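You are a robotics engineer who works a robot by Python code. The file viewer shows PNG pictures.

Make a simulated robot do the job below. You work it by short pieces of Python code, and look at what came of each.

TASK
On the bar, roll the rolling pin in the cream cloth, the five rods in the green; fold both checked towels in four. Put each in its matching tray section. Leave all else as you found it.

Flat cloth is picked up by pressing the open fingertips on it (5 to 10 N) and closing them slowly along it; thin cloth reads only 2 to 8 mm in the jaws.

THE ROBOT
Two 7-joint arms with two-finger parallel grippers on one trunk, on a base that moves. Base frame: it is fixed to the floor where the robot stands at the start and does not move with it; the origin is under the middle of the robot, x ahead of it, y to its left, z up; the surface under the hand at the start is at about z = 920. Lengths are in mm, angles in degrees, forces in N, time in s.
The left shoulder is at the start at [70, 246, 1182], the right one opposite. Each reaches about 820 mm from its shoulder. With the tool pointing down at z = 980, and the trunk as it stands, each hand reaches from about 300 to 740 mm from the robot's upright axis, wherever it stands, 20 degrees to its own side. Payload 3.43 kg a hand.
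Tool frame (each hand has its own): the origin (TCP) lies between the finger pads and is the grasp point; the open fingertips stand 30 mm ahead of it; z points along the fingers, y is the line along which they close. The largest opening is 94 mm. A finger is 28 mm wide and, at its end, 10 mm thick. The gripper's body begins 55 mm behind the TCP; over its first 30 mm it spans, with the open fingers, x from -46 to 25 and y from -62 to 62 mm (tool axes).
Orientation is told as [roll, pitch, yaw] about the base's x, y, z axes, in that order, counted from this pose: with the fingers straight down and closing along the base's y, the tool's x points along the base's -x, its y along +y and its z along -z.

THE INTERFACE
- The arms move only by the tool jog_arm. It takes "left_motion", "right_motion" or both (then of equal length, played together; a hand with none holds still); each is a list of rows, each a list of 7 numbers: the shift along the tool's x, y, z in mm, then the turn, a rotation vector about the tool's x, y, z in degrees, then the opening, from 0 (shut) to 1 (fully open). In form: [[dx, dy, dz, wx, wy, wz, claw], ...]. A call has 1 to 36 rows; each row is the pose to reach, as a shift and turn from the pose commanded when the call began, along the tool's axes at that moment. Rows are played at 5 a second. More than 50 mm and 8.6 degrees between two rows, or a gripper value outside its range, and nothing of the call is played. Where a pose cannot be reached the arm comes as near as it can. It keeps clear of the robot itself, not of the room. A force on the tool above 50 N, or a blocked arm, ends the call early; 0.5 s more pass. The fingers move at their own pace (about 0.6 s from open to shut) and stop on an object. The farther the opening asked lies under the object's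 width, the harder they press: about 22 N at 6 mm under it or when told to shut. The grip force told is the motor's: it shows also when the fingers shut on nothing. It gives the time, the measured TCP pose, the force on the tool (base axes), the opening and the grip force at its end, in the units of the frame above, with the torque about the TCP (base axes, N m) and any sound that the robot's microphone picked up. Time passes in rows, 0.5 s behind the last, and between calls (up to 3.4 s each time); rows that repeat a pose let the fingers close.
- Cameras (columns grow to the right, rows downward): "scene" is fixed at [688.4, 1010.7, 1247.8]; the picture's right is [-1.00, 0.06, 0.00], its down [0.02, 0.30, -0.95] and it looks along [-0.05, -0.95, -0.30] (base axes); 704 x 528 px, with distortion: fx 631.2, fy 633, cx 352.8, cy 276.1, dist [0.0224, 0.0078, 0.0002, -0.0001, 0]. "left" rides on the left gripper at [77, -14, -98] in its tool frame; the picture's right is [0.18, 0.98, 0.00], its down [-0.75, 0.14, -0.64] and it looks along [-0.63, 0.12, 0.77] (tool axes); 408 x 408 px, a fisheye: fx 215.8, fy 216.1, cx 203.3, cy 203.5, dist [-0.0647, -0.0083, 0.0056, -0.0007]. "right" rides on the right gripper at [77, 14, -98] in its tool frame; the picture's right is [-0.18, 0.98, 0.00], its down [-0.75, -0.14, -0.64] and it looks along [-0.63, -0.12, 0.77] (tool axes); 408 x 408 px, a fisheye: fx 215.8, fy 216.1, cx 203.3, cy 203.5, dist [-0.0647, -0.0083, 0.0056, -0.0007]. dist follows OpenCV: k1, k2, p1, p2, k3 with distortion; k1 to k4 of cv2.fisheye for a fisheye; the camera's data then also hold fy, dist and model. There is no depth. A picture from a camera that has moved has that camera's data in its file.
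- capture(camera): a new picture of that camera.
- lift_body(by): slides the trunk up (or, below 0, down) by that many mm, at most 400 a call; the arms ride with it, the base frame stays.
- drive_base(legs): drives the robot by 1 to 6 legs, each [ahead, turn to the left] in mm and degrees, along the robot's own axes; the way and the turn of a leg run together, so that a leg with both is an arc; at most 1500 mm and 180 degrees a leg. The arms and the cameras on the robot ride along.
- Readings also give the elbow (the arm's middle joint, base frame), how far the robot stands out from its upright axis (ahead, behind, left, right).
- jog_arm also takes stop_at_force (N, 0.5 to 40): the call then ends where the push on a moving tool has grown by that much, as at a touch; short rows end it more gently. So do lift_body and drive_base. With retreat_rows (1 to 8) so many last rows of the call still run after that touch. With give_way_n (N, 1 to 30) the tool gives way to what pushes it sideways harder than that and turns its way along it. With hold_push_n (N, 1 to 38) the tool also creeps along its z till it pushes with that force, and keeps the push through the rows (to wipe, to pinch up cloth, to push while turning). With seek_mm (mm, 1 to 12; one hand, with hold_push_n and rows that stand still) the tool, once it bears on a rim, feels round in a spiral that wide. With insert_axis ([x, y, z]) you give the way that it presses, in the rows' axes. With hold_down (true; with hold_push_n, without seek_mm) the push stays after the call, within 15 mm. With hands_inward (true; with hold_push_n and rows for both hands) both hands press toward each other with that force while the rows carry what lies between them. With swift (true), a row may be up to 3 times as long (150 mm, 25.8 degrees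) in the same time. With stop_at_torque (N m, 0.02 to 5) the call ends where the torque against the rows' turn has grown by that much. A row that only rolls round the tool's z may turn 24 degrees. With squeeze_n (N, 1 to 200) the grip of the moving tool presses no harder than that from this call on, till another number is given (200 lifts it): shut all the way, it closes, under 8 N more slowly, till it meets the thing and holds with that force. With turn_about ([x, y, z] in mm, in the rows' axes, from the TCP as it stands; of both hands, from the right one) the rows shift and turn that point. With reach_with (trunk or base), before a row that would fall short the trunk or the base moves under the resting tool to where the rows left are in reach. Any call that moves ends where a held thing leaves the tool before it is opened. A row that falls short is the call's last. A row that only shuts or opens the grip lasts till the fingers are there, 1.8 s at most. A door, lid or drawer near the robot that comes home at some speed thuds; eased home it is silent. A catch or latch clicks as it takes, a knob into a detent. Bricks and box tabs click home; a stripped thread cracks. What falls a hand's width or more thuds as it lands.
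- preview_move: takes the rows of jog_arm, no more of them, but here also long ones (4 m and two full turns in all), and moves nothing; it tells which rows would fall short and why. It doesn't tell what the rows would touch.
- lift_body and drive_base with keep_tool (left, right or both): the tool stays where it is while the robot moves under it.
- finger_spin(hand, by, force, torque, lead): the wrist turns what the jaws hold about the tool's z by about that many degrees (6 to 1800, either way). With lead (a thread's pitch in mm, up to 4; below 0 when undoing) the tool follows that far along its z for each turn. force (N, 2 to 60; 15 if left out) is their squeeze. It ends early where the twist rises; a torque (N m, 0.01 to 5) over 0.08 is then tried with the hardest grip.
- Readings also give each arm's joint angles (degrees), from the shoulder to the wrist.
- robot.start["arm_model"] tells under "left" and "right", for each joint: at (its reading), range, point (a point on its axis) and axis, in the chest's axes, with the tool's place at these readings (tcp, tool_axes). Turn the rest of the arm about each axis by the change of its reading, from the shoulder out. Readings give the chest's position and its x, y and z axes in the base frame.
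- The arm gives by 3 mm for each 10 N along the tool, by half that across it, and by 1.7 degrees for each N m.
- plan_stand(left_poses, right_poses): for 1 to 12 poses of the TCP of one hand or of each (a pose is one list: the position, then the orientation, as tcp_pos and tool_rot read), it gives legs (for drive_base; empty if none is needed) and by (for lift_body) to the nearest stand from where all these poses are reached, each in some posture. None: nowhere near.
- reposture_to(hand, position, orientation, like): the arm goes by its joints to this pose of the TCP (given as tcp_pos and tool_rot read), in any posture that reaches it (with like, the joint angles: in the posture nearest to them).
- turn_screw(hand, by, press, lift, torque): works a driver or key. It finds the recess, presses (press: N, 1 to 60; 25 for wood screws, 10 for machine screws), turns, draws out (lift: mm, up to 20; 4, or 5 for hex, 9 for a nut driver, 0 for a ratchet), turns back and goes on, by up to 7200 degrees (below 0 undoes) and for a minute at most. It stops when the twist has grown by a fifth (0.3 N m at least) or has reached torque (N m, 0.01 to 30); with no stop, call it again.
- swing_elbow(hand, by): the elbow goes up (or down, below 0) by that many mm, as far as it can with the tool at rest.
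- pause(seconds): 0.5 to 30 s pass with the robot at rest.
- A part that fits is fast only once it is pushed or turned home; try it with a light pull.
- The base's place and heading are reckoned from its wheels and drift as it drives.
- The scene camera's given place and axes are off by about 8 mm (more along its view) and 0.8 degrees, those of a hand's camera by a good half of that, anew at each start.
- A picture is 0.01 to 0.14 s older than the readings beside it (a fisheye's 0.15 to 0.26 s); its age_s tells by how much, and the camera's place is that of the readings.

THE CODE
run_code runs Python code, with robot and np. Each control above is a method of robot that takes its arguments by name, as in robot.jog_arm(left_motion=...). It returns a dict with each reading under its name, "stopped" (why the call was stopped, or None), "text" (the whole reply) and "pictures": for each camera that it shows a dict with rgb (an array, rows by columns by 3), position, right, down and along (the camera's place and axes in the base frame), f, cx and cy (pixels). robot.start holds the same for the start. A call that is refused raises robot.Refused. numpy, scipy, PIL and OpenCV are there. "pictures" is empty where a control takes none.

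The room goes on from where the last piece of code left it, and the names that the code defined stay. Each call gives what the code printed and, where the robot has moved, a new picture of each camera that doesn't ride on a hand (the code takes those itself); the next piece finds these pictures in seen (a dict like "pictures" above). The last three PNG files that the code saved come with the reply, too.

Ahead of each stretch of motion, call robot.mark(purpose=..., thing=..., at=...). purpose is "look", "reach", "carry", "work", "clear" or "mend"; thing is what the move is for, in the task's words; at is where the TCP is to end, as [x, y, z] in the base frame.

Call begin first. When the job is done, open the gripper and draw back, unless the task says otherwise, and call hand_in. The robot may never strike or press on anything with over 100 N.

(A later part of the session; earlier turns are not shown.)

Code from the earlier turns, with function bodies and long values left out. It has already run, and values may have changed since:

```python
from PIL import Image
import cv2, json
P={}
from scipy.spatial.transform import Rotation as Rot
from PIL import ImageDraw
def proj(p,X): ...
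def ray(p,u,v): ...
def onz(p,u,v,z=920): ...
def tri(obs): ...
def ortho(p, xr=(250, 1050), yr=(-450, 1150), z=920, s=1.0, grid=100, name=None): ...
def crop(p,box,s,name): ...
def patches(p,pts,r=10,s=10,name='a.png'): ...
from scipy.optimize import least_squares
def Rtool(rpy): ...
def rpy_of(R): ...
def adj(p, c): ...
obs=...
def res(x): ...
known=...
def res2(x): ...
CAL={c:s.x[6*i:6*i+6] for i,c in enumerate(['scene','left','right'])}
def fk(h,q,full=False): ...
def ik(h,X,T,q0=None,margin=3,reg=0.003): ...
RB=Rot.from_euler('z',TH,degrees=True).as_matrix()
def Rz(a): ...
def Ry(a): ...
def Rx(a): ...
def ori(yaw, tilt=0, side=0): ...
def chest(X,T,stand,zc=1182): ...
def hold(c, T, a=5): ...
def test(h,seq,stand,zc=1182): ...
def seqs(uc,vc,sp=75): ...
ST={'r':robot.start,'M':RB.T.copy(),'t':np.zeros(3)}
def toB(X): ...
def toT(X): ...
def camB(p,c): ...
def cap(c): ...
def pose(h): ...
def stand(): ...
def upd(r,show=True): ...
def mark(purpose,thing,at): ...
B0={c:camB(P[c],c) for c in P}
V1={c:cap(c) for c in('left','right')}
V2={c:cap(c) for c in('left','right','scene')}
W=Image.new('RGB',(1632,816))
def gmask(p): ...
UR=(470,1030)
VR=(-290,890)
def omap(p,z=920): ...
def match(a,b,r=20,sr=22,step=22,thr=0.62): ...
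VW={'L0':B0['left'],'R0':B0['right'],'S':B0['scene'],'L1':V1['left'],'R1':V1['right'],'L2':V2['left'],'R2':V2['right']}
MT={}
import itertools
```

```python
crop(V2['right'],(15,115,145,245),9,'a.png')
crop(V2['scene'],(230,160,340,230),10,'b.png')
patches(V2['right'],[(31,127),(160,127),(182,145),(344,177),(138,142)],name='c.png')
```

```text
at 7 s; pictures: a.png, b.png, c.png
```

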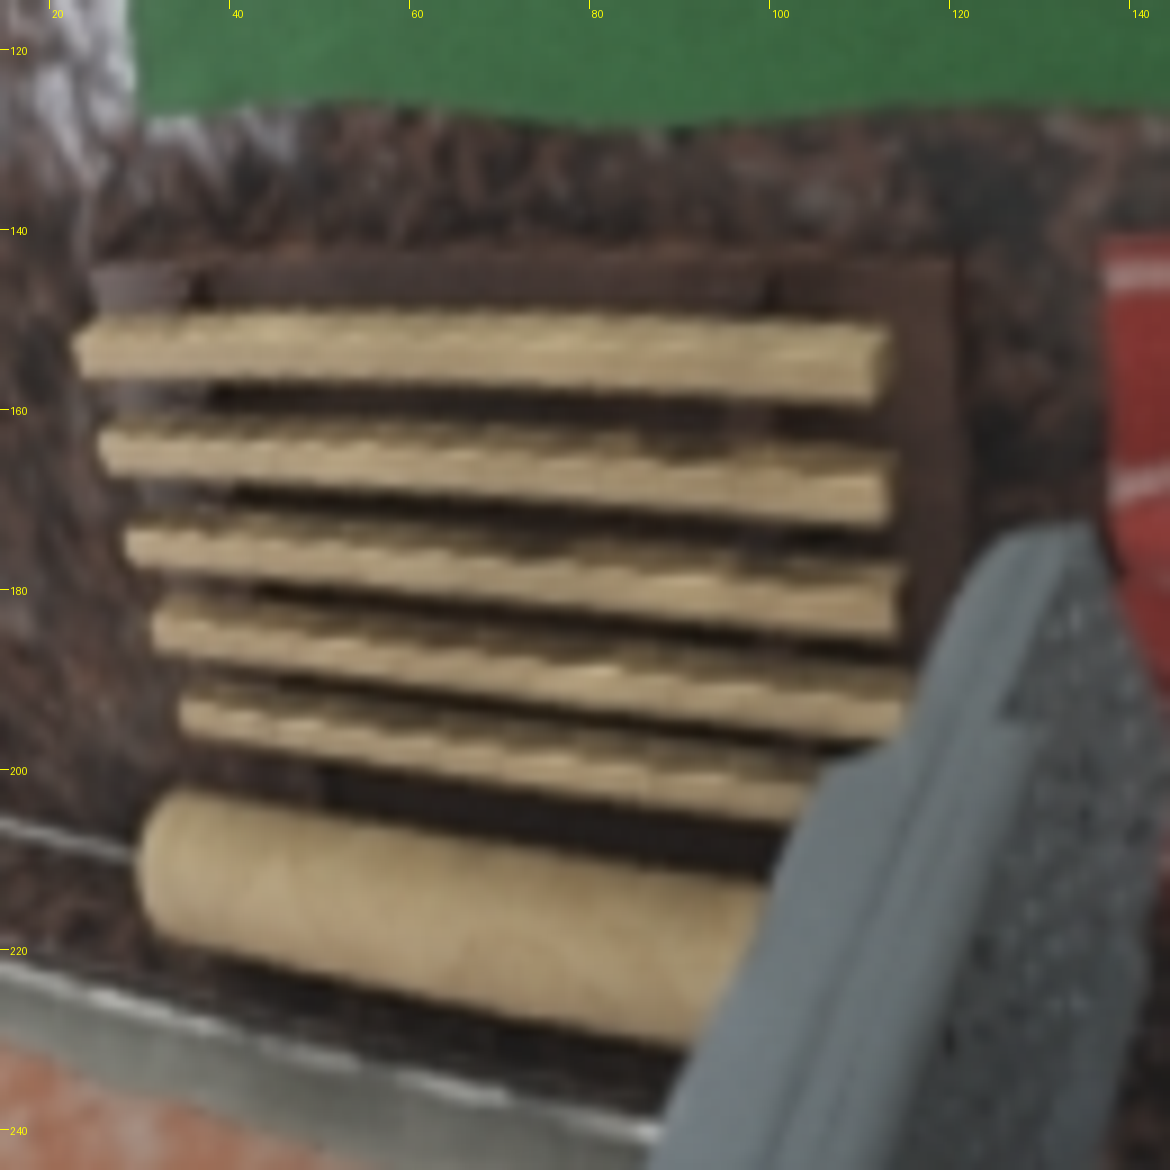

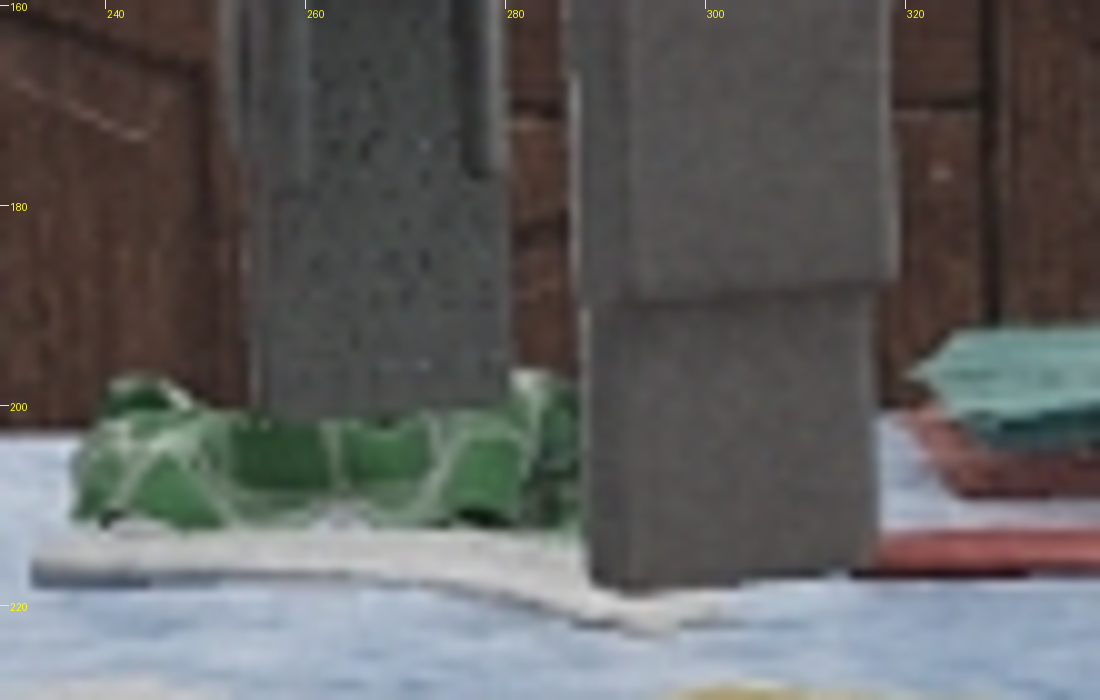

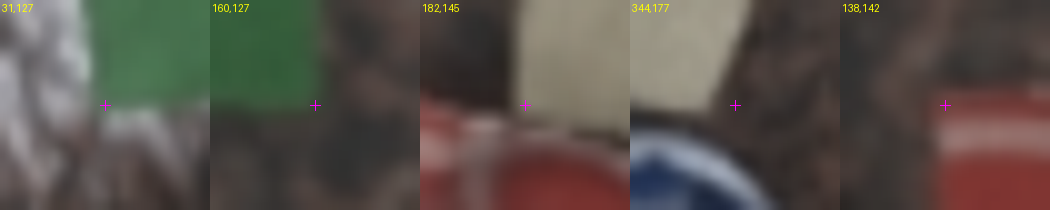

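```python
CI={'scene':0,'left':1,'right':2}
def view(raw,c,cal,dr):
    q=adj(raw,cal); M=RB.T if c=='scene' else Rz(dr[2])@RB.T
    t=np.zeros(3) if c=='scene' else np.r_[dr[0],dr[1],0]
    q['position']=M@q['position']+t
    for k in('right','down','along'): q[k]=M@q[k]
    q['raw']=raw;q['cam']=c
    return q
def rays(p,uv):
    uv=np.asarray(uv,float).reshape(-1,2); k=p['dist']
    if p['model']=='fisheye':
        a=(uv[:,0]-p['cx'])/p['f']; b=(uv[:,1]-p['cy'])/p['fy']; td=np.hypot(a,b); th=td.copy()
        for i in range(8):
            th-=(th*(1+k[0]*th**2+k[1]*th**4+k[2]*th**6+k[3]*th**8)-td)/(1+3*k[0]*th**2+5*k[1]*th**4+7*k[2]*th**6+9*k[3]*th**8)
        s=np.sin(th)/np.maximum(td,1e-9); c=np.stack([a*s,b*s,np.cos(th)],1)
    else:
        K=np.array([[p['f'],0,p['cx']],[0,p['fy'],p['cy']],[0,0,1]]); q=cv2.undistortPoints(uv[:,None],K,k)[:,0]; c=np.c_[q,np.ones(len(q))]
    return c@np.stack([p['right'],p['down'],p['along']])
def onzs(p,uv,z):
    d=rays(p,uv); return p['position']+d*((z-p['position'][2])/d[:,2])[:,None]
PM=[(a,b,proj(VW[a],np.c_[m[:,:2],np.full(len(m),920)]),proj(VW[b],np.c_[m[:,2:4],np.full(len(m),920)])) for (a,b),m in MT.items()]
nm={'scene':'S','left':'L0','right':'R0'}
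OB={n:{nm[c]:uv for c,uv in o.items()} for n,o in obs.items()}
OB['gFR']['R2']=(29.7,127.5);OB['gFL']['R2']=(160.5,127.1);OB['cFR']['R2']=(181,146.3)
OB['rod1L']={'S':(218.3,318.3),'R2':(111.9,156.5)};OB['rod1R']={'S':(228.5,269),'R2':(23,154)}
OB['rod5R']={'S':(160,271.5),'R2':(34.5,194)};OB['rod3L']={'S':(175.3,320),'R2':(114,182.3)}
nms=list(OB); r2=ST['r']; T2=Rtool(r2['right_tool_rot']); X2=np.array(r2['right_tcp_pos'])
KN=[(nm[c],0,X,uv,sg) for c,X,uv,sg in known]+[('S',2,X2+T2@[0,56,30],(304,217.7),0.7),('S',2,X2+T2@[0,-47,30],(268,201),0.7)]
def views(x):
    dr={'0':np.zeros(3),'1':x[19:22],'2':x[22:25],'S':np.zeros(3)}
    return {n:view(v['raw'],v['cam'],x[6*CI[v['cam']]:6*CI[v['cam']]+6],dr[n[-1]]) for n,v in VW.items()},dr
def res3(x):
    C,dr=views(x)
    r=[x[0:3]/6,x[3:6]/0.6,x[6:9]/3,x[9:12]/0.35,x[12:15]/3,x[15:18]/0.35,[(x[18]-920)/2]]
    for j,n in enumerate(nms):
        X=x[25+3*j:28+3*j]
        if n[0] in 'gc': r.append([(X[2]-x[18]-2)/1])
        if n[0]=='b': r.append([(X[2]-x[18])/1.5])
        for c,uv in OB[n].items(): r.append((proj(C[c],X)-uv)/0.5)
    for c,k,X,uv,sg in KN:
        d=dr[str(k)]; r.append((proj(C[c],Rz(d[2])@RB.T@X+[d[0],d[1],0])-uv)/sg)
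    for a,b,ua,ub in PM: r.append(((onzs(C[a],ua,x[18])-onzs(C[b],ub,x[18]))[:,:2]).ravel()/1.0)
    return np.concatenate(r)
x0=np.r_[CAL['scene'],CAL['left'],CAL['right'],920,20,-12,0,12,-11,0,np.concatenate([onz(VW['S'],*OB[n]['S'],945 if n[0]=='r' else 922) for n in nms])]
s3=least_squares(res3,x0,loss='soft_l1'); x=s3.x
print(x[:18].reshape(3,6),x[18],x[19:25],s3.cost,len(s3.fun)); print(s3.fun[19:110])
for j,n in enumerate(nms): print(n,x[25+3*j:28+3*j])
```

```text
[[ 1.23 -0.93  3.72  0.59 -0.19  0.05]
 [-3.8  -3.15 -1.67 -0.15  0.6  -0.09]
 [-0.43 -2.96 -4.27  0.16  0.6  -0.08]] 919.7726550631924 [ 6.38  3.74 -1.42  7.83 -2.5  -0.47] 42.73946692874323 494
[-0.12 -0.08 -0.08  0.84 -0.04 -0.68 -0.17  0.28  0.3   0.2   0.09  0.5  -0.49 -0.44 -0.1   0.33 -0.3   0.54 -0.04 -0.22  0.85 -0.85 -1.11 -0.15
 -1.62 -0.29  0.61 -0.73 -0.21 -0.49 -0.18  0.25  0.07  1.37 -1.   -0.45 -0.3   0.07 -0.36 -0.05  0.23 -0.51 -0.26  0.35 -0.14  0.09  0.28 -0.07
 -0.04  0.02 -0.11  0.05  0.03 -0.01  0.08  0.39  0.4  -0.23  1.08  0.56  0.4  -0.19  1.56  0.36  0.94  0.31  0.32 -0.81  0.23 -0.27 -0.41  0.27
  0.08 -1.5  -0.8   1.35 -0.17 -0.57 -0.15 -1.5  -0.65  0.64 -1.24  0.12  4.26  0.55  3.68  0.29  3.42  0.05  0.75]
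gFR [785.8  -71.28 921.66]
gFL [789.79 228.7  922.05]
gNL [487.62 236.65 921.48]
gNR [483.85 -66.1  920.93]
cFR [820.8  265.3  921.57]
cNR [480.54 273.13 921.85]
barNR [ 465.34 -330.94  919.39]
rod1L [836.7  151.33 949.5 ]
rod1R [836.11 -82.96 948.84]
rod5R [947.11 -84.11 948.39]
rod3L [891.67 150.38 949.36]
at 7 s; pictures: none, as the robot has not moved
```

```python
CAL={c:x[6*i:6*i+6].copy() for c,i in CI.items()}
C,dr=views(x); REF=dict(C)
def setdrift(d): ST['d']=np.array(d,float); ST['M']=Rz(d[2])@RB.T; ST['t']=np.r_[d[0],d[1],0]
setdrift(x[22:25]); print(stand())
def linedist(p,uv,u,z):
    d=ray(p,*uv); n=np.cross(d,[0,1,0]); n/=np.linalg.norm(n); return (np.array([u,0,z])-p['position'])@n
sil=[('S',(77,307)),('S',(100,281.5)),('S',(119,259.5)),('S',(106,328)),('S',(125,299)),('S',(142.5,271)),('R2',(40,202.3)),('R2',(60,205.3)),('R2',(90,210.8)),('R2',(40,219.8)),('R2',(60,224.5)),('R2',(88,230.3))]
f=least_squares(lambda y:[abs(linedist(C[c],uv,y[0],y[1]))-y[2] for c,uv in sil],[1000,957,22]); print(f.x,f.fun)
def onu(p,uv,u):
    d=ray(p,*uv); return p['position']+d*(u-p['position'][0])/d[0]
print('pin left end',onu(C['S'],(86,324),f.x[0]),onu(C['R0'],(353.5,254.5),f.x[0]),'right end',onz(C['R2'],30,211,f.x[1]+10))
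print('splash foot',onz(C['R2'],20,208.5,920),onz(C['S'],0,420,920), 'top',tri([(C['S'],130,230.5),(C['L0'],33,259.5)])[0],'bar top',tri([(C['S'],131,144),(C['L0'],12.5,288)])[0])
im=crop(C['S'],(40,230,280,360),6,'a.png'); d=ImageDraw.Draw(im)
def dl(d,p,pts,box,s,col=(0,255,255)):
    uv=(proj(p,np.array(pts,float))-box[:2]+0.5)*s; d.line([tuple(a) for a in uv],fill=col)
for vv in(34+135,34-135): dl(d,C['S'],[(f.x[0]+f.x[2]*np.cos(a),vv,f.x[1]+f.x[2]*np.sin(a)) for a in np.linspace(0,6.3,30)],np.array((40,230)),6)
for k in range(5):
    u=836.3+27.8*k; dl(d,C['S'],[(u-5.5,151,949),(u+5.5,151,949),(u+5.5,151,938),(u-5.5,151,938),(u-5.5,151,949),(u-5.5,-83,949),(u+5.5,-83,949)],np.array((40,230)),6)
im.save('a.png')
```

```text
(np.float64(185.01391441693403), np.float64(250.7877843327868), np.float64(18.59948486847552))
[1007.88  942.22   22.44] [ 1.37 -0.41 -1.34  0.    0.21 -0.68  0.31  1.12 -0.96 -0.6   0.11  0.89]
pin left end [1007.88  135.18  944.54] [1007.88  175.53  960.9 ] right end [1004.06 -128.06  952.22]
splash foot [1039.27 -224.37  920.  ] [1042.02  334.44  920.  ] top [1034.63 -298.77  972.25] bar top [1024.63 -341.75 1133.99]
at 7 s; pictures: a.png
```

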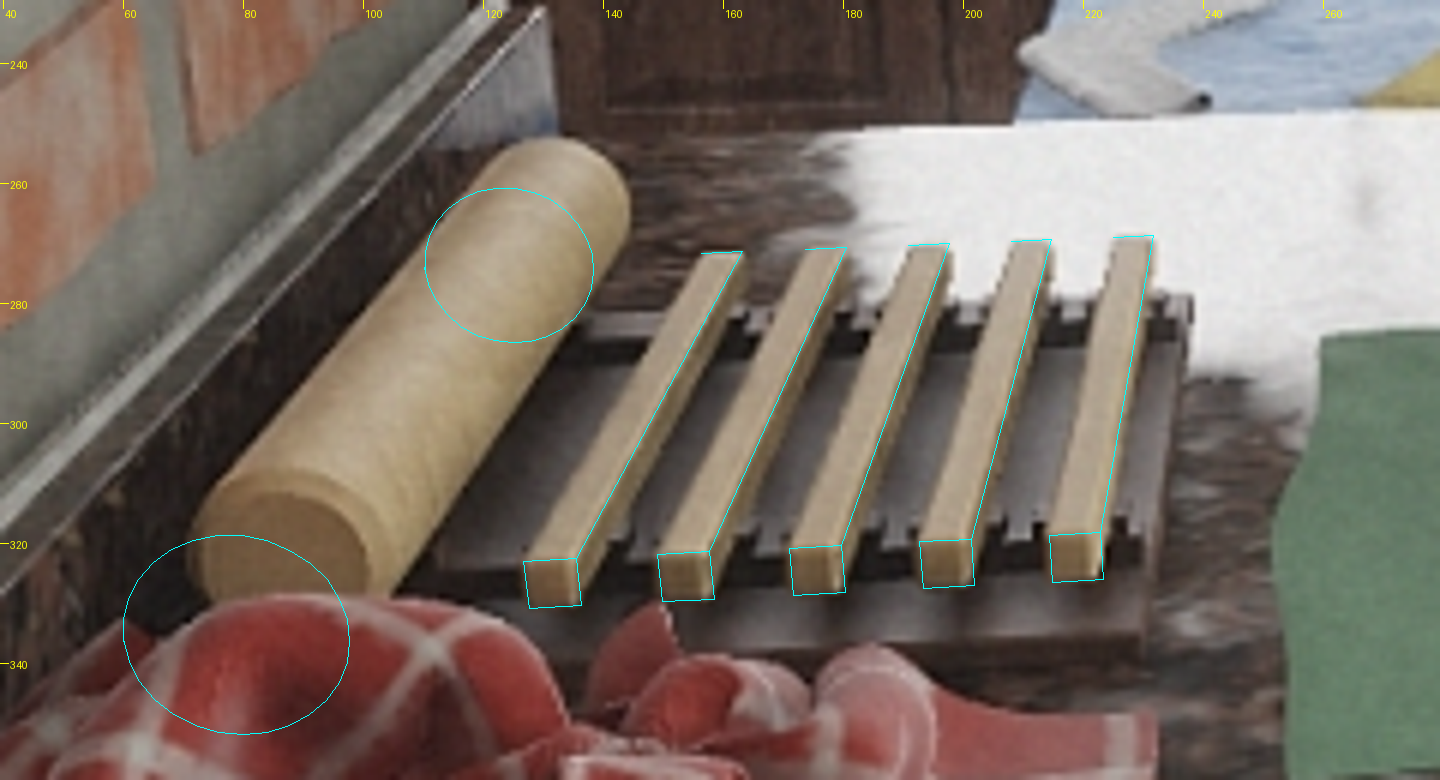

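```python
def fp(y):
    u,z,R,v1,v2=y
    r=[abs(linedist(C[c],uv,u,z))-R for c,uv in sil]
    r+=list(proj(C['S'],[u,v1,z])-(86,324))+list((proj(C['R0'],[u,v1,z])-(353.5,254.5))*0.5)
    r+=list(proj(C['S'],[u,v2+4,z])-(130.5,265.5))+[(v1+v2)/2-34]
    return r
f=least_squares(fp,[1000,957,22,170,-100]); print(f.x,f.fun)
im=crop(C['S'],(40,230,280,360),6,'a.png'); d=ImageDraw.Draw(im)
for vv in(f.x[3]-4,f.x[4]+4): dl(d,C['S'],[(f.x[0]+f.x[2]*np.cos(a),vv,f.x[1]+f.x[2]*np.sin(a)) for a in np.linspace(0,6.3,30)],np.array((40,230)),6)
im.save('a.png')
im=crop(C['R2'],(15,115,145,245),7,'b.png'); d=ImageDraw.Draw(im)
for vv in(34,f.x[4]+4): dl(d,C['R2'],[(f.x[0]+f.x[2]*np.cos(a),vv,f.x[1]+f.x[2]*np.sin(a)) for a in np.linspace(0,6.3,30)],np.array((15,115)),7)
im.save('b.png')
```

```text
[ 996.61  954.49   21.56  168.92 -101.99] [ 2.34  0.64 -0.26 -1.17 -0.97 -1.82  1.87  2.65  0.65 -2.02 -1.34 -0.58  1.23  1.85 -0.65 -1.54 -0.17  1.47 -0.53]
at 7 s; pictures: a.png, b.png
```

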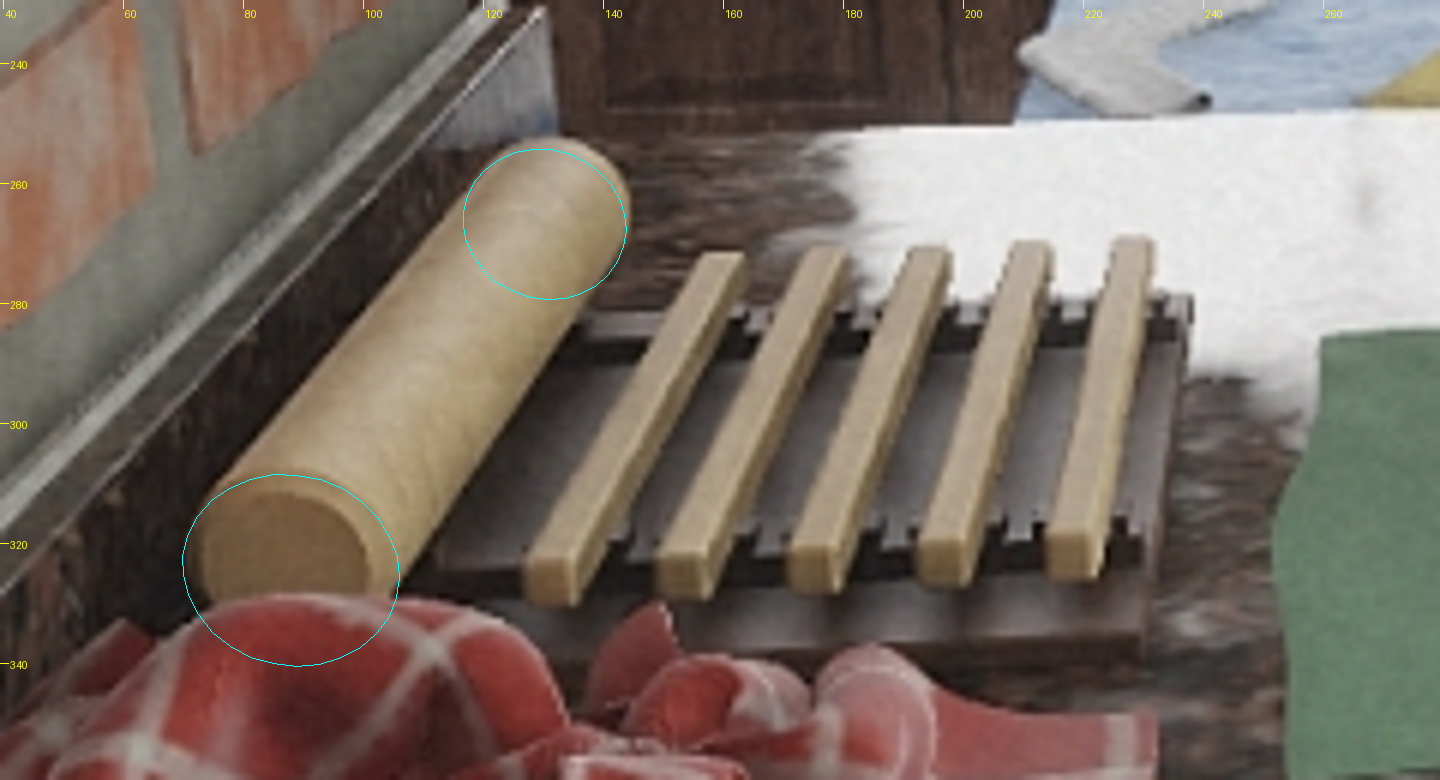

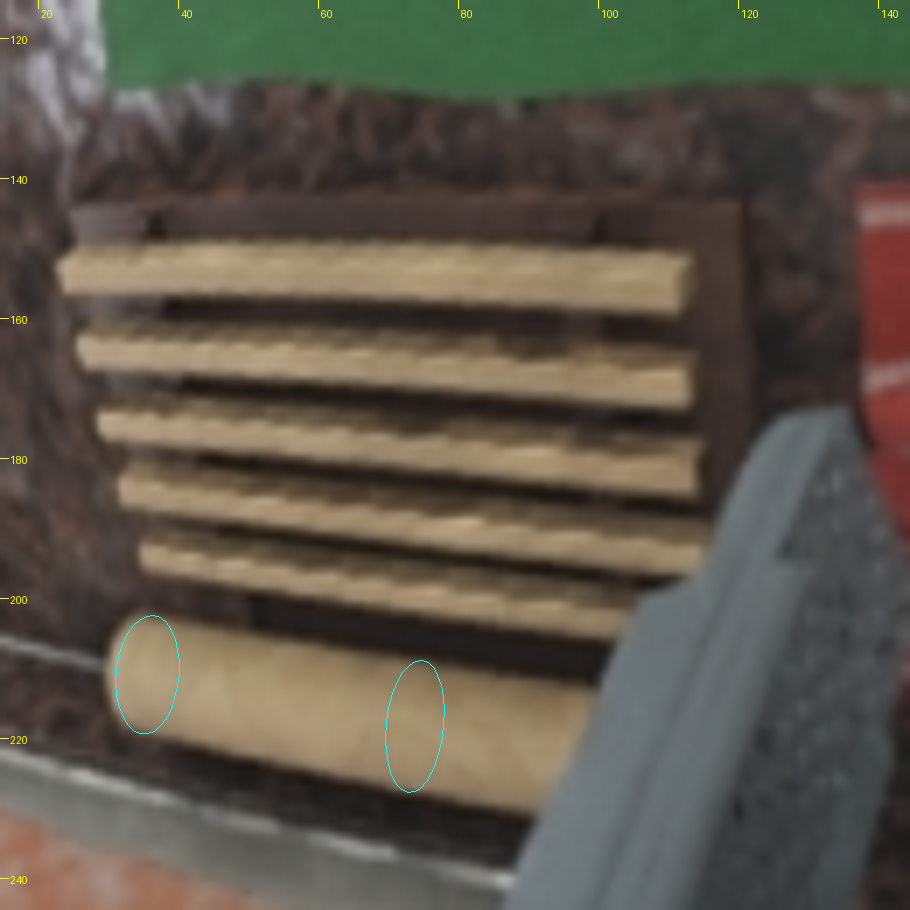

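```python
from scipy.interpolate import PchipInterpolator
from scipy.spatial.transform import Slerp
CL={'left':1.0,'right':1.0}
def build(paths,v=40,w=7.5,ease=2,dwell=0,nmin=1):
    # paths: {hand:[(X,T,opening_mm or None),...]} with equal counts; returns absolute rows
    K=len(next(iter(paths.values()))); W={}
    for h,p in paths.items():
        X,T=pose(h); Xs=[X];Ts=[T];cs=[CL[h]]
        for a in p:
            Xs.append(np.array(a[0],float) if a[0] is not None else Xs[-1]);Ts.append(a[1] if a[1] is not None else Ts[-1]);cs.append(a[2]/94 if len(a)>2 and a[2] is not None else cs[-1])
        W[h]=(np.array(Xs),Rot.from_matrix(np.array(Ts)),np.array(cs))
    vs=np.broadcast_to(v,(K,))
    c=[max(max(np.linalg.norm(X[k+1]-X[k])/vs[k],np.degrees((R[k+1]*R[k].inv()).magnitude())/w,abs(cs[k+1]-cs[k])/0.4,0.05) for X,R,cs in W.values()) for k in range(K)]
    s=np.r_[0,np.cumsum(c)]; n=max(nmin,int(np.ceil(s[-1]+ease)))
    for tries in range(30):
        sp=np.minimum(1,np.minimum(np.arange(1,n+1),np.arange(n,0,-1))/(ease+1)); ss=np.minimum(np.cumsum(sp)/sp.sum()*s[-1],s[-1])
        out={};ok=True
        for h,(X,R,cs) in W.items():
            Xi=PchipInterpolator(s,X)(ss) if K>1 else X[0]+np.outer(ss/s[-1],X[1]-X[0]); Ri=Slerp(s,R)(ss); ci=np.interp(ss,s,cs)
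            d=np.linalg.norm(np.diff(np.r_[X[:1],Xi],axis=0),axis=1); Ra=Rot.concatenate([R[0],Ri]); da=np.degrees((Ra[1:]*Ra[:-1].inv()).magnitude())
            ok&=d.max()<49 and da.max()<8.4
            out[h]=[(Xi[i],Ri[i].as_matrix(),float(np.clip(ci[i],0,1))) for i in range(n)]
            out[h]+=[out[h][-1]]*dwell
        if ok: return out
        n+=1
    raise Exception('no rows')
def rel(h,rows,base=None):
    X0,T0=base or pose(h)
    return [[float(a) for a in np.r_[T0.T@(X-X0),np.degrees(Rot.from_matrix(T0.T@T).as_rotvec()),c]] for X,T,c in rows]
def prev(A):
    n=len(next(iter(A.values()))); idx=sorted(set(np.linspace(0,n-1,min(n,36)).round().astype(int)))
    return robot.preview_move(**{h+'_motion':rel(h,[r[i] for i in idx]) for h,r in A.items()})['text']
def play(A,show=True,**kw):
    n=len(next(iter(A.values())))
    for i in range(0,n,36):
        r=robot.jog_arm(**{h+'_motion':rel(h,a[i:i+36]) for h,a in A.items()},**kw)
        for h,a in A.items(): CL[h]=a[i:i+36][-1][2]
        upd(r,show and (i+36>=n or bool(r['stopped'])))
        if r['stopped']: break
    return r
def go(paths,v=40,w=7.5,ease=2,dwell=0,nmin=1,show=True,**kw): return play(build(paths,v,w,ease,dwell,nmin),show,**kw)
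def hcap(h):
    p=cap(h); p['w']=ST['r'][h+'_grip_width']; return p
def big(p,name,s=2):
    im=Image.fromarray(p['rgb']); im=im.resize((im.width*s,im.height*s),Image.LANCZOS); im.save(name); return im
Tp=ori(90,-22); PIN=np.array([995,34,958.]); Xg=hold(PIN,Tp,8); Xpre=Xg-Tp[:,2]*65
A=build({'right':[(Xpre-Tp[:,2]*50+[-20,30,0],ori(80,-20),58),(Xpre,Tp,56)]})
print(len(A['right']),prev(A)); print(prev(build({'right':[(Xpre,Tp,56),(Xg,Tp,56)]})))
```

```text
13 every row is in reach
every row is in reach
at 7 s; pictures: scene
```

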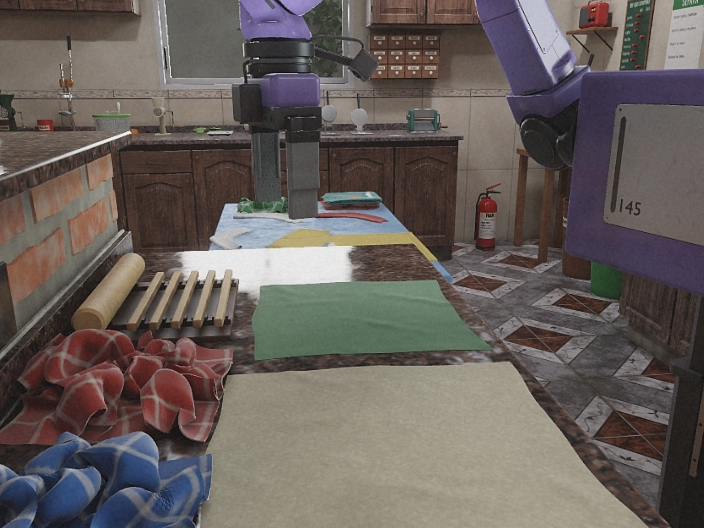

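```python
mark('reach','rolling pin',Xg)
play(A)
H1=hcap('right'); im=big(H1,'a.png',3); d=ImageDraw.Draw(im)
for vv in(-106,0,34,100,174): dl(d,H1,[(995+21*np.cos(a),vv,958+21*np.sin(a)) for a in np.linspace(0,6.3,30)],np.array((0,0)),3)
for k in range(5):
    u=836.3+27.8*k; dl(d,H1,[(u-5.5,y,949) for y in np.linspace(-83,151,20)]+[(u+5.5,y,949) for y in np.linspace(151,-83,20)],np.array((0,0)),3)
dl(d,H1,[(1040,y,920) for y in np.linspace(-283,351,30)],np.array((0,0)),3,(255,0,0))
dl(d,H1,[(1040,y,971) for y in np.linspace(-283,351,30)],np.array((0,0)),3,(255,0,0))
im.save('a.png')
```

```text
t 10.3 stopped: None stand [185.  250.8  18.6] chest z 1182.0
  left [ 522.7  732.1 1185.5] z [ 0.  0. -1.] y [-0.32  0.95  0.  ] w 94.0 gf 0.1 F [0.0, -1.2, 0.1] q [160 -16 -31  97  50 -89  -7]
  right [ 963.1   33.6 1038.1] z [ 0.37  0.   -0.93] y [-0.93 -0.   -0.37] w 56.0 gf 0.0 F [-0.1, -0.1, 0.0] q [127  37  22  63 -34 -59 -52]
   ["right joints allow a turn about the tool's z of: [260.0, -130.0]"]
at 10 s; pictures: scene, a.png
```

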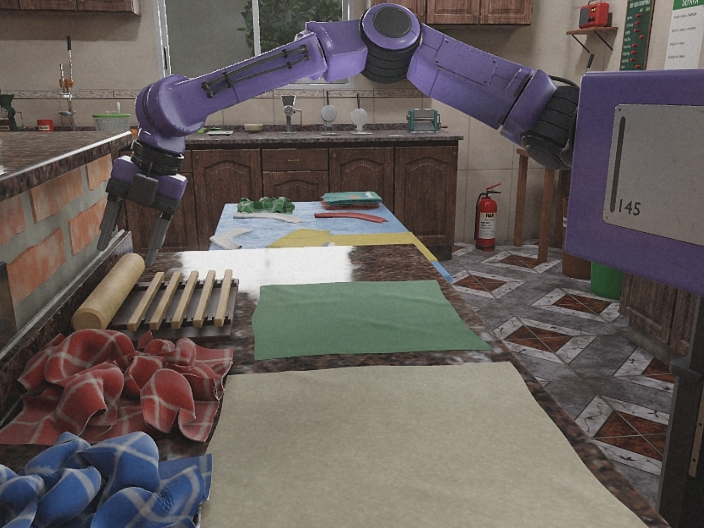

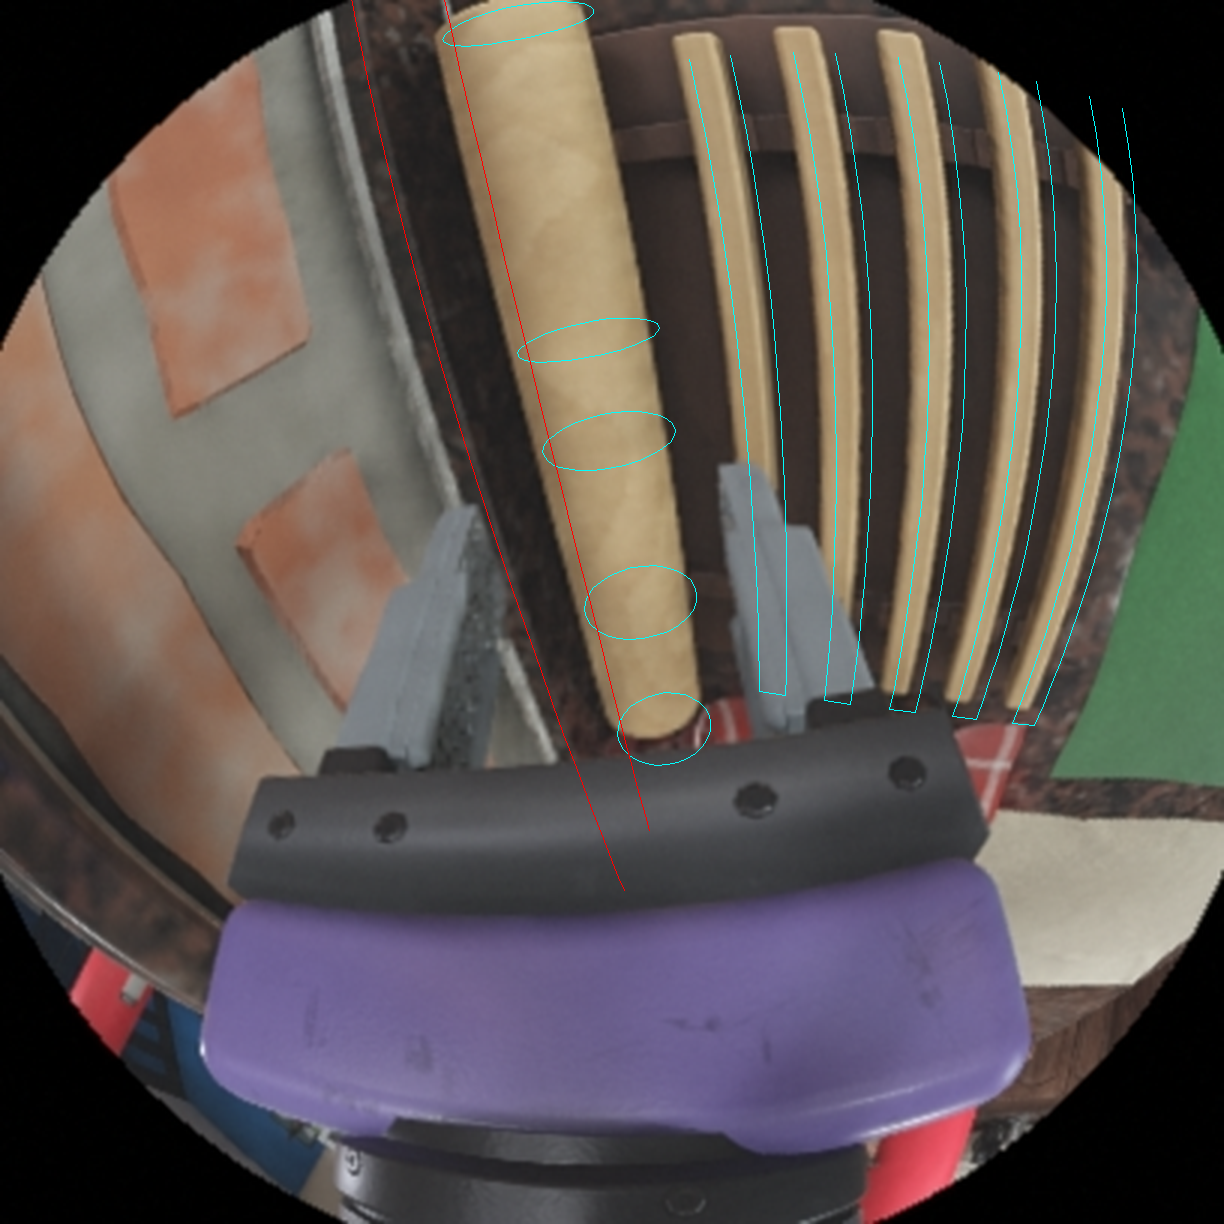

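```python
f3=lambda a,b:(a/3-0.5,b/3-0.5)
VW['H2']=H1
OB['rod5R']['H2']=f3(695,34);OB['rod1L']['H2']=f3(1021,710);OB['rod3L']['H2']=f3(898,694);OB['gFL']['H2']=f3(1052,777)
OB['rod3R']={'S':(194.3,270.5),'R2':(28.5,175),'H2':f3(900,31)}
nms=list(OB)
x0=np.r_[x,891,-83,949]
s3=least_squares(res3,x0,loss='soft_l1'); x=s3.x
print(x[:18].reshape(3,6),x[18],x[19:25],s3.cost,len(s3.fun)); print(s3.fun[19:125])
for j,n in enumerate(nms): print(n,x[25+3*j:28+3*j])
C,dr=views(x)
sil2=sil+[('H2',f3(*a)) for a in[(465,150),(515,350),(570,580),(610,150),(655,350),(690,580)]]
def fp(y):
    u,z,R,v1,v2=y
    r=[abs(linedist(C[c],uv,u,z))-R for c,uv in sil2]
    r+=list(proj(C['S'],[u,v1,z])-(86,324))
    r+=list(proj(C['S'],[u,v2+4,z])-(130.5,265.5))
    return r
f=least_squares(fp,[1000,957,22,170,-100]); print(f.x,f.fun)
print(onz(C['H2'],*f3(660,738),f.x[1]+20),onz(C['H2'],*f3(437,35),f.x[1]+8),'splash',[onz(C['H2'],*f3(*a),971) for a in[(365,120),(420,300)]])
```

```text
[[-0.32 -0.19 -1.89  0.56 -0.17  0.02]
 [-3.06 -3.2  -2.12 -0.25  0.59 -0.05]
 [-0.65 -2.16 -5.14  0.18  0.41 -0.05]] 918.6449289841585 [ 7.21  6.11 -1.38  8.52 -0.25 -0.49] 53.36545599281326 508
[-0.47  0.16 -0.58  0.63 -0.29 -0.07  0.34 -0.43  0.22  0.14 -0.05  0.   -0.7  -0.67 -0.43  0.63 -0.02  1.21 -0.51  0.35 -0.23 -0.05  0.53 -0.96
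 -1.07 -0.22 -1.47 -0.35  0.61 -0.65 -0.59 -0.48 -0.49  0.4  -0.28  1.55 -1.14 -0.38 -0.05 -0.13 -0.57 -0.24  0.47 -0.86 -0.49  0.66 -0.27  0.17
  0.51 -0.55  0.83 -1.1  -0.17  0.38  0.58  0.12  0.08 -0.03  0.19 -0.11  0.44 -0.74  0.9   0.2  -0.   -0.35  1.3  -1.22  1.44  1.17  0.33  0.28
  0.28 -0.97  0.26 -0.14  0.18 -0.05  0.86  0.27  0.35 -0.12  0.12  0.39 -0.5  -0.62  0.03 -2.64 -1.12  1.85 -0.95  0.75 -0.97  0.08 -0.73  2.29
 -1.28  0.31  4.37  0.7   3.7   0.4   3.38  0.07  0.6   0.28]
gFR [787.63 -73.13 920.18]
gFL [792.   228.71 920.22]
gNL [487.85 237.36 920.14]
gNR [484.1  -66.41 919.68]
cFR [823.16 265.93 920.05]
cNR [480.73 274.05 920.52]
barNR [ 464.97 -333.36  917.92]
rod1L [839.72 149.05 946.53]
rod1R [838.68 -87.91 946.18]
rod5R [951.59 -90.94 945.16]
rod3L [895.53 147.9  946.29]
rod3R [895.43 -91.25 944.68]
[1004.66  947.77   21.96  152.5  -129.13] [ 2.23  0.42 -0.56 -0.75 -0.49 -1.28  1.14  1.9  -0.2  -0.93 -0.21  0.58 -1.33 -1.5   0.38 -1.17  0.8   0.96  1.49  1.09  0.37  0.27]
[995.17 172.6  967.77] [1024.48 -113.    955.77] splash [array([1046.29,  -88.23,  971.  ]), array([1043.07,  -21.29,  971.  ])]
at 10 s; pictures: none, as the robot has not moved
```

```python
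CAL={c:x[6*i:6*i+6].copy() for c,i in CI.items()}; REF=dict(C); setdrift(x[22:25])
PIN=np.array([1000,28,953.]); Xg=hold(PIN,Tp,7)
mark('reach','rolling pin',Xg)
r=go({'right':[(Xg,Tp,56)]},v=25,ease=1,stop_at_force=10)
H=hcap('right'); big(H,'a.png',2); crop(cap('scene'),(40,190,200,350),5,'b.png')
```

```text
t 13.7 stopped: None stand [185.8 253.   18.6] chest z 1182.0
  left [ 523.8  733.9 1185.5] z [ 0.  0. -1.] y [-0.32  0.95  0.  ] w 94.0 gf 0.0 F [-0.1, -1.0, 0.0] q [160 -16 -31  97  50 -89  -7]
  right [991.   27.4 974. ] z [ 0.37  0.   -0.93] y [-0.93  0.   -0.37] w 56.0 gf 0.0 F [0.4, -0.1, 0.2] q [113  34  26  50 -31 -55 -59]
   ["right joints allow a turn about the tool's z of: [260.0, -120.0]"]
at 14 s; pictures: scene, a.png, b.png
```

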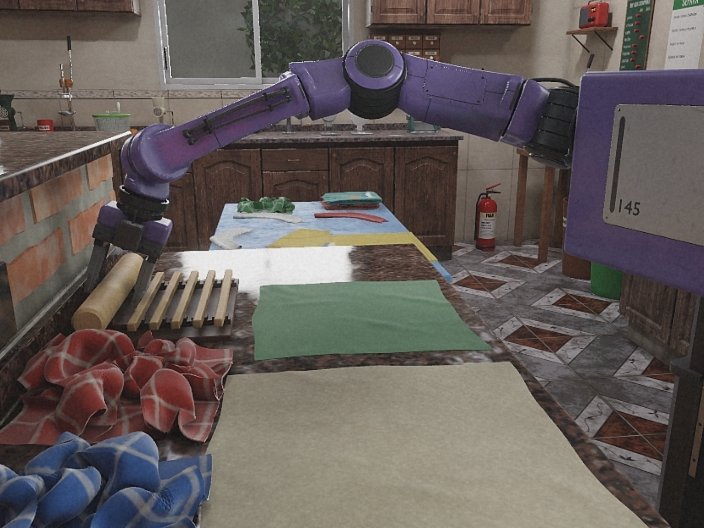

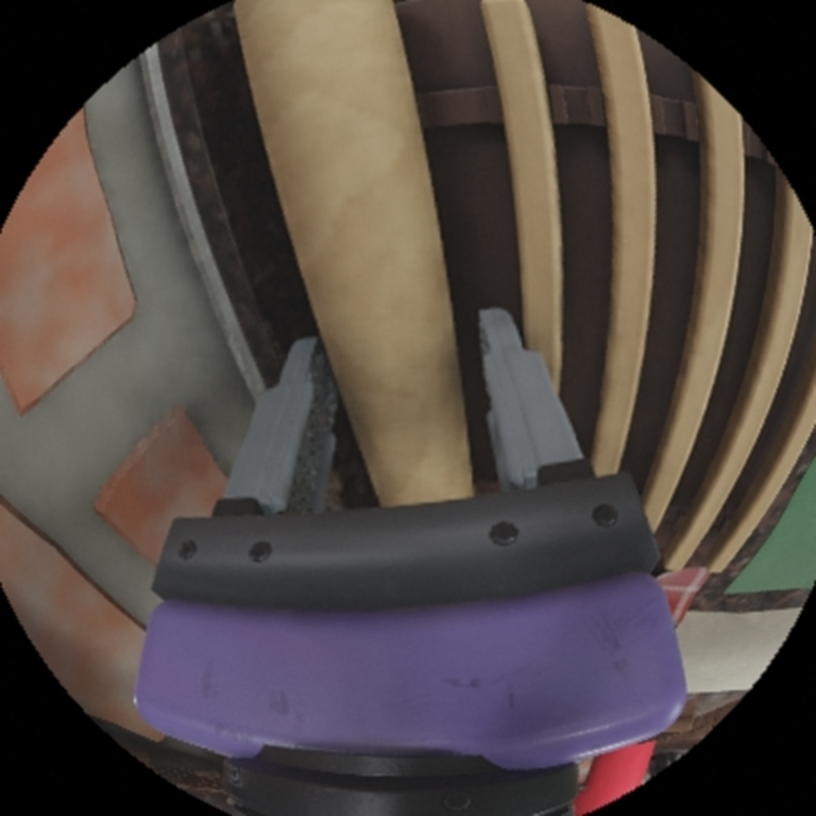

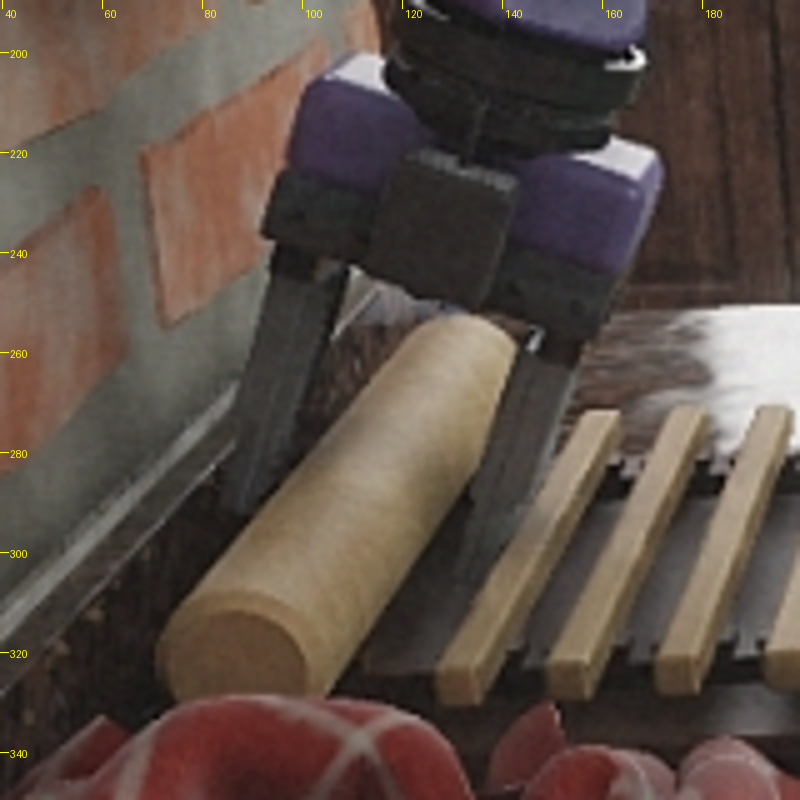

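```python
f2=lambda a,b:(a/2-0.5,b/2-0.5)
C['H3']=H
sil3=[s_ for s_ in sil2 if s_[0]=='H2']+[('H3',f2(*a)) for a in[(259,130),(307,300),(360,440),(418,100),(449,280),(468,440)]]+sil[:6]
f=least_squares(lambda y:[abs(linedist(C[c],uv,y[0],y[1]))-y[2] for c,uv in sil3],[1000,957,22]); print(f.x,f.fun)
X,T=pose('right'); print(T.T@(np.array([f.x[0],28,f.x[1]])-X))
```

```text
[1002.36  952.5    21.5 ] [-1.54 -1.69  0.14 -1.14  0.78  0.94  1.67  2.06  0.27 -0.1  -0.54 -1.42  1.22 -0.57 -1.54  0.57  0.83  0.05]
[-0.61 -2.55 24.18]
at 14 s; pictures: none, as the robot has not moved
```

```python
PIN=np.array([1002,28,952.5]); Xg=hold(PIN,Tp,8)
r=go({'right':[(Xg,Tp,20)]},ease=0,nmin=3,dwell=2)
if r['right_grip_width']>35:
    Tv=ori(90,0); Xpl=hold((615,440,942),Tv,8)
    mark('carry','rolling pin',Xpl)
    A=build({'right':[(Xg+[-10,0,45],Tp),(Xg+[-90,40,100],ori(90,-18)),(Xpl+[50,-70,85],ori(90,-4)),(Xpl+[0,0,30],Tv)]},v=[25,40,45,35])
    print(prev(A))
    play(A)
    H=hcap('right'); big(H,'a.png',2); Hl=hcap('left'); big(Hl,'b.png',2)
```

```text
t 14.7 stopped: None stand [185.8 253.   18.6] chest z 1182.0
  left [ 523.1  734.1 1185.6] z [ 0.  0. -1.] y [-0.32  0.95  0.  ] w 94.0 gf 0.0 F [-0.2, -1.5, 0.2] q [160 -16 -31  97  50 -89  -7]
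  right [992.9  28.1 974.4] z [ 0.38  0.   -0.93] y [-0.93  0.   -0.38] w 41.4 gf 21.9 F [-1.4, -0.1, 1.4] q [112  34  26  50 -31 -55 -59]
   ["right joints allow a turn about the tool's z of: [260.0, -120.0]"]
every row is in reach
t 19.7 stopped: None stand [185.8 253.   18.6] chest z 1182.4
  left [ 523.9  734.3 1185.3] z [ 0.  0. -1.] y [-0.32  0.95  0.  ] w 94.0 gf 0.0 F [0.0, -0.4, 0.3] q [160 -16 -31  97  50 -89  -7]
  right [616.5 440.5 991.4] z [ 0.   -0.01 -1.  ] y [-1.  0. -0.] w 41.4 gf 21.8 F [-0.1, 0.0, -2.8] q [134  -9  41  88 -13 -63   0]
   ["right joints allow a turn about the tool's z of: [40.0, -240.0]"]
at 20 s; pictures: scene, a.png, b.png
```

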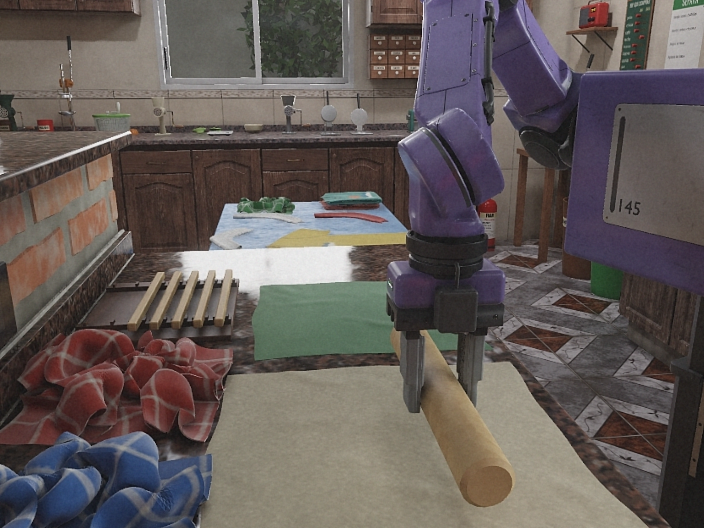

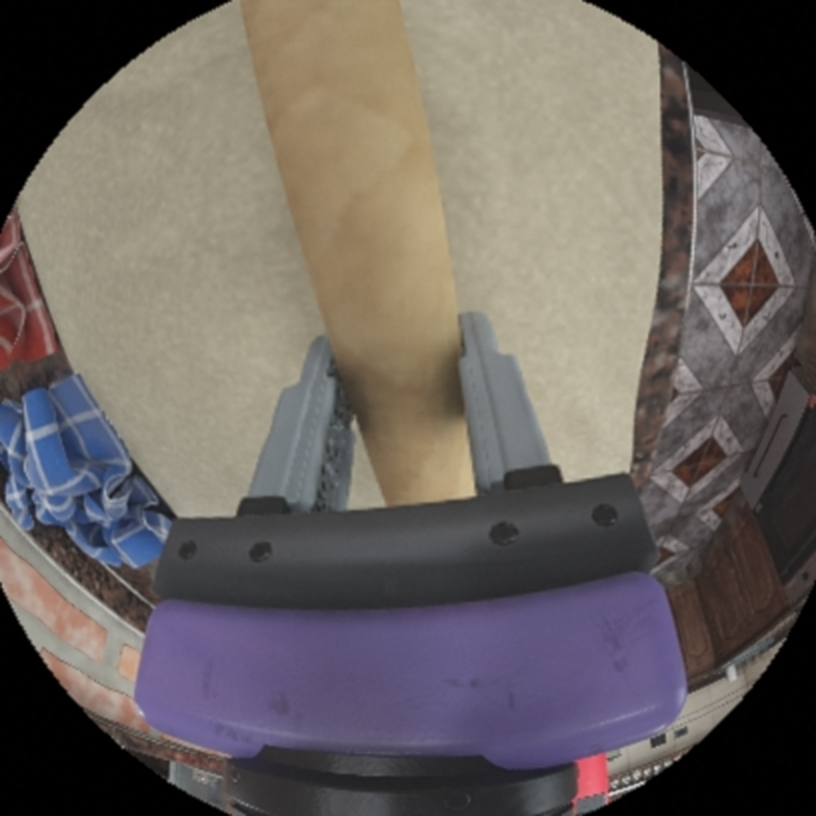

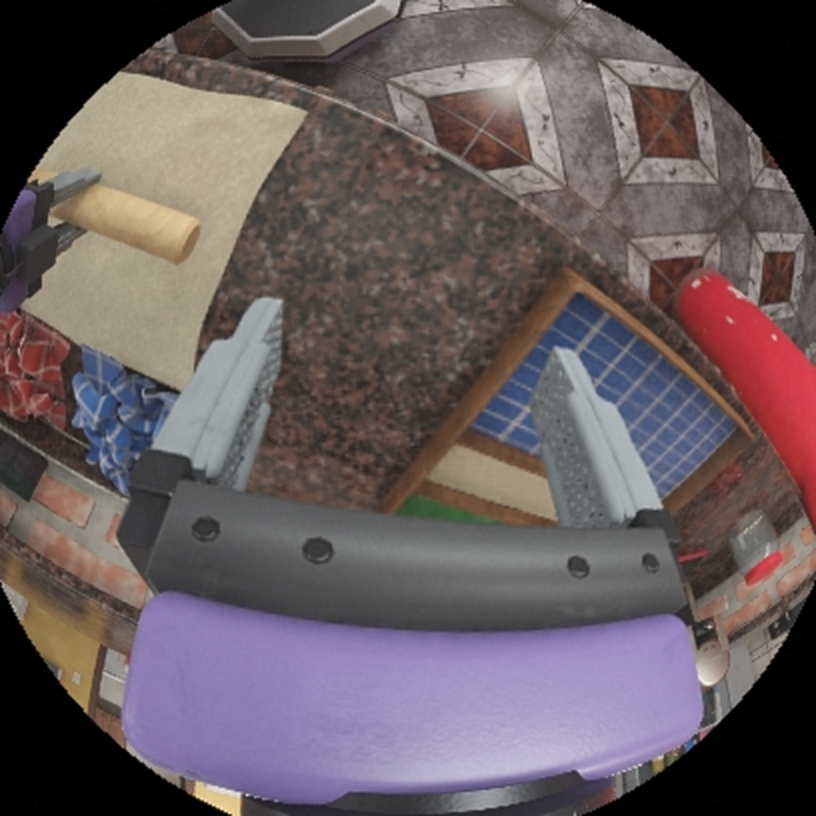

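```python
Sc=cap('scene')
print(tri([(Sc,490.5,486),(Hl,*f2(189,241))]), ST['r']['right_ft_torque'], onz(Sc,408,335,985))
print([onz(Hl,*f2(*a),920.5) for a in[(308,112),(190,390),(252,200),(215,290),(215,92),(130,71)]])
print([onz(H,*f2(*a),920.5) for a in[(660,60),(660,200),(650,330),(634,470)]])
```

```text
(array([615.12, 579.51, 969.7 ]), [array([-0.3, -0.3]), array([ 0.1, -0.1])]) [-0.02, -0.02, 0.01] [621.41 330.26 985.  ]
[array([486.11, 618.83, 920.5 ]), array([819.89, 607.87, 920.5 ]), array([579.25, 608.58, 920.5 ]), array([679.97, 605.35, 920.5 ]), array([494.17, 527.93, 920.5 ]), array([489.08, 415.59, 920.5 ])]
[array([484.43, 325.65, 920.5 ]), array([493.18, 398.8 , 920.5 ]), array([494.81, 468.93, 920.5 ]), array([485.37, 578.62, 920.5 ])]
at 20 s; pictures: none, as the robot has not moved
```

```python
mark('carry','rolling pin',(622,439,962))
r=go({'right':[((622,439,972),Tv),((622,439,960),Tv)]},v=[12,3],ease=0,stop_at_force=3)
print(r['text'][-300:])
```

```text
t 22.1 stopped: stopped in row 6 (right hand): the force on the tool changed by as much as was asked; the commanded pose now lies on the row's line, as far along as the tool got stand [185.8 253.   18.6] chest z 1182.4
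  left [ 523.9  734.3 1185.3] z [ 0.  0. -1.] y [-0.32  0.95  0.  ] w 94.0 gf 0.1 F [0.1, -0.4, 0.6] q [160 -16 -31  97  50 -89  -7]
  right [622.5 439.2 960.3] z [-0.01  0.   -1.  ] y [-1.    0.    0.01] w 41.4 gf 22.2 F [-0.2, 0.3, -2.0] q [130 -10  39  88 -15 -58  -2]
   ["right joints allow a turn about the tool's z of: [40.0, -210.0]", "stopped in row 6 (right hand): the force on the tool changed by as much as was asked; the commanded pose now lies on the row's line, as far along as the tool got"]
, 310.0]
chest position: [155.2, 269.1, 1182.4]
chest axes: [[0.9169, 0.3991, -0.0004], [-0.3991, 0.9169, -0.0001], [0.0003, 0.0002, 1.0]]
stopped in row 6 (right hand): the force on the tool changed by as much as was asked; the commanded pose now lies on the row's line, as far along as the tool got
at 22 s; pictures: scene
```

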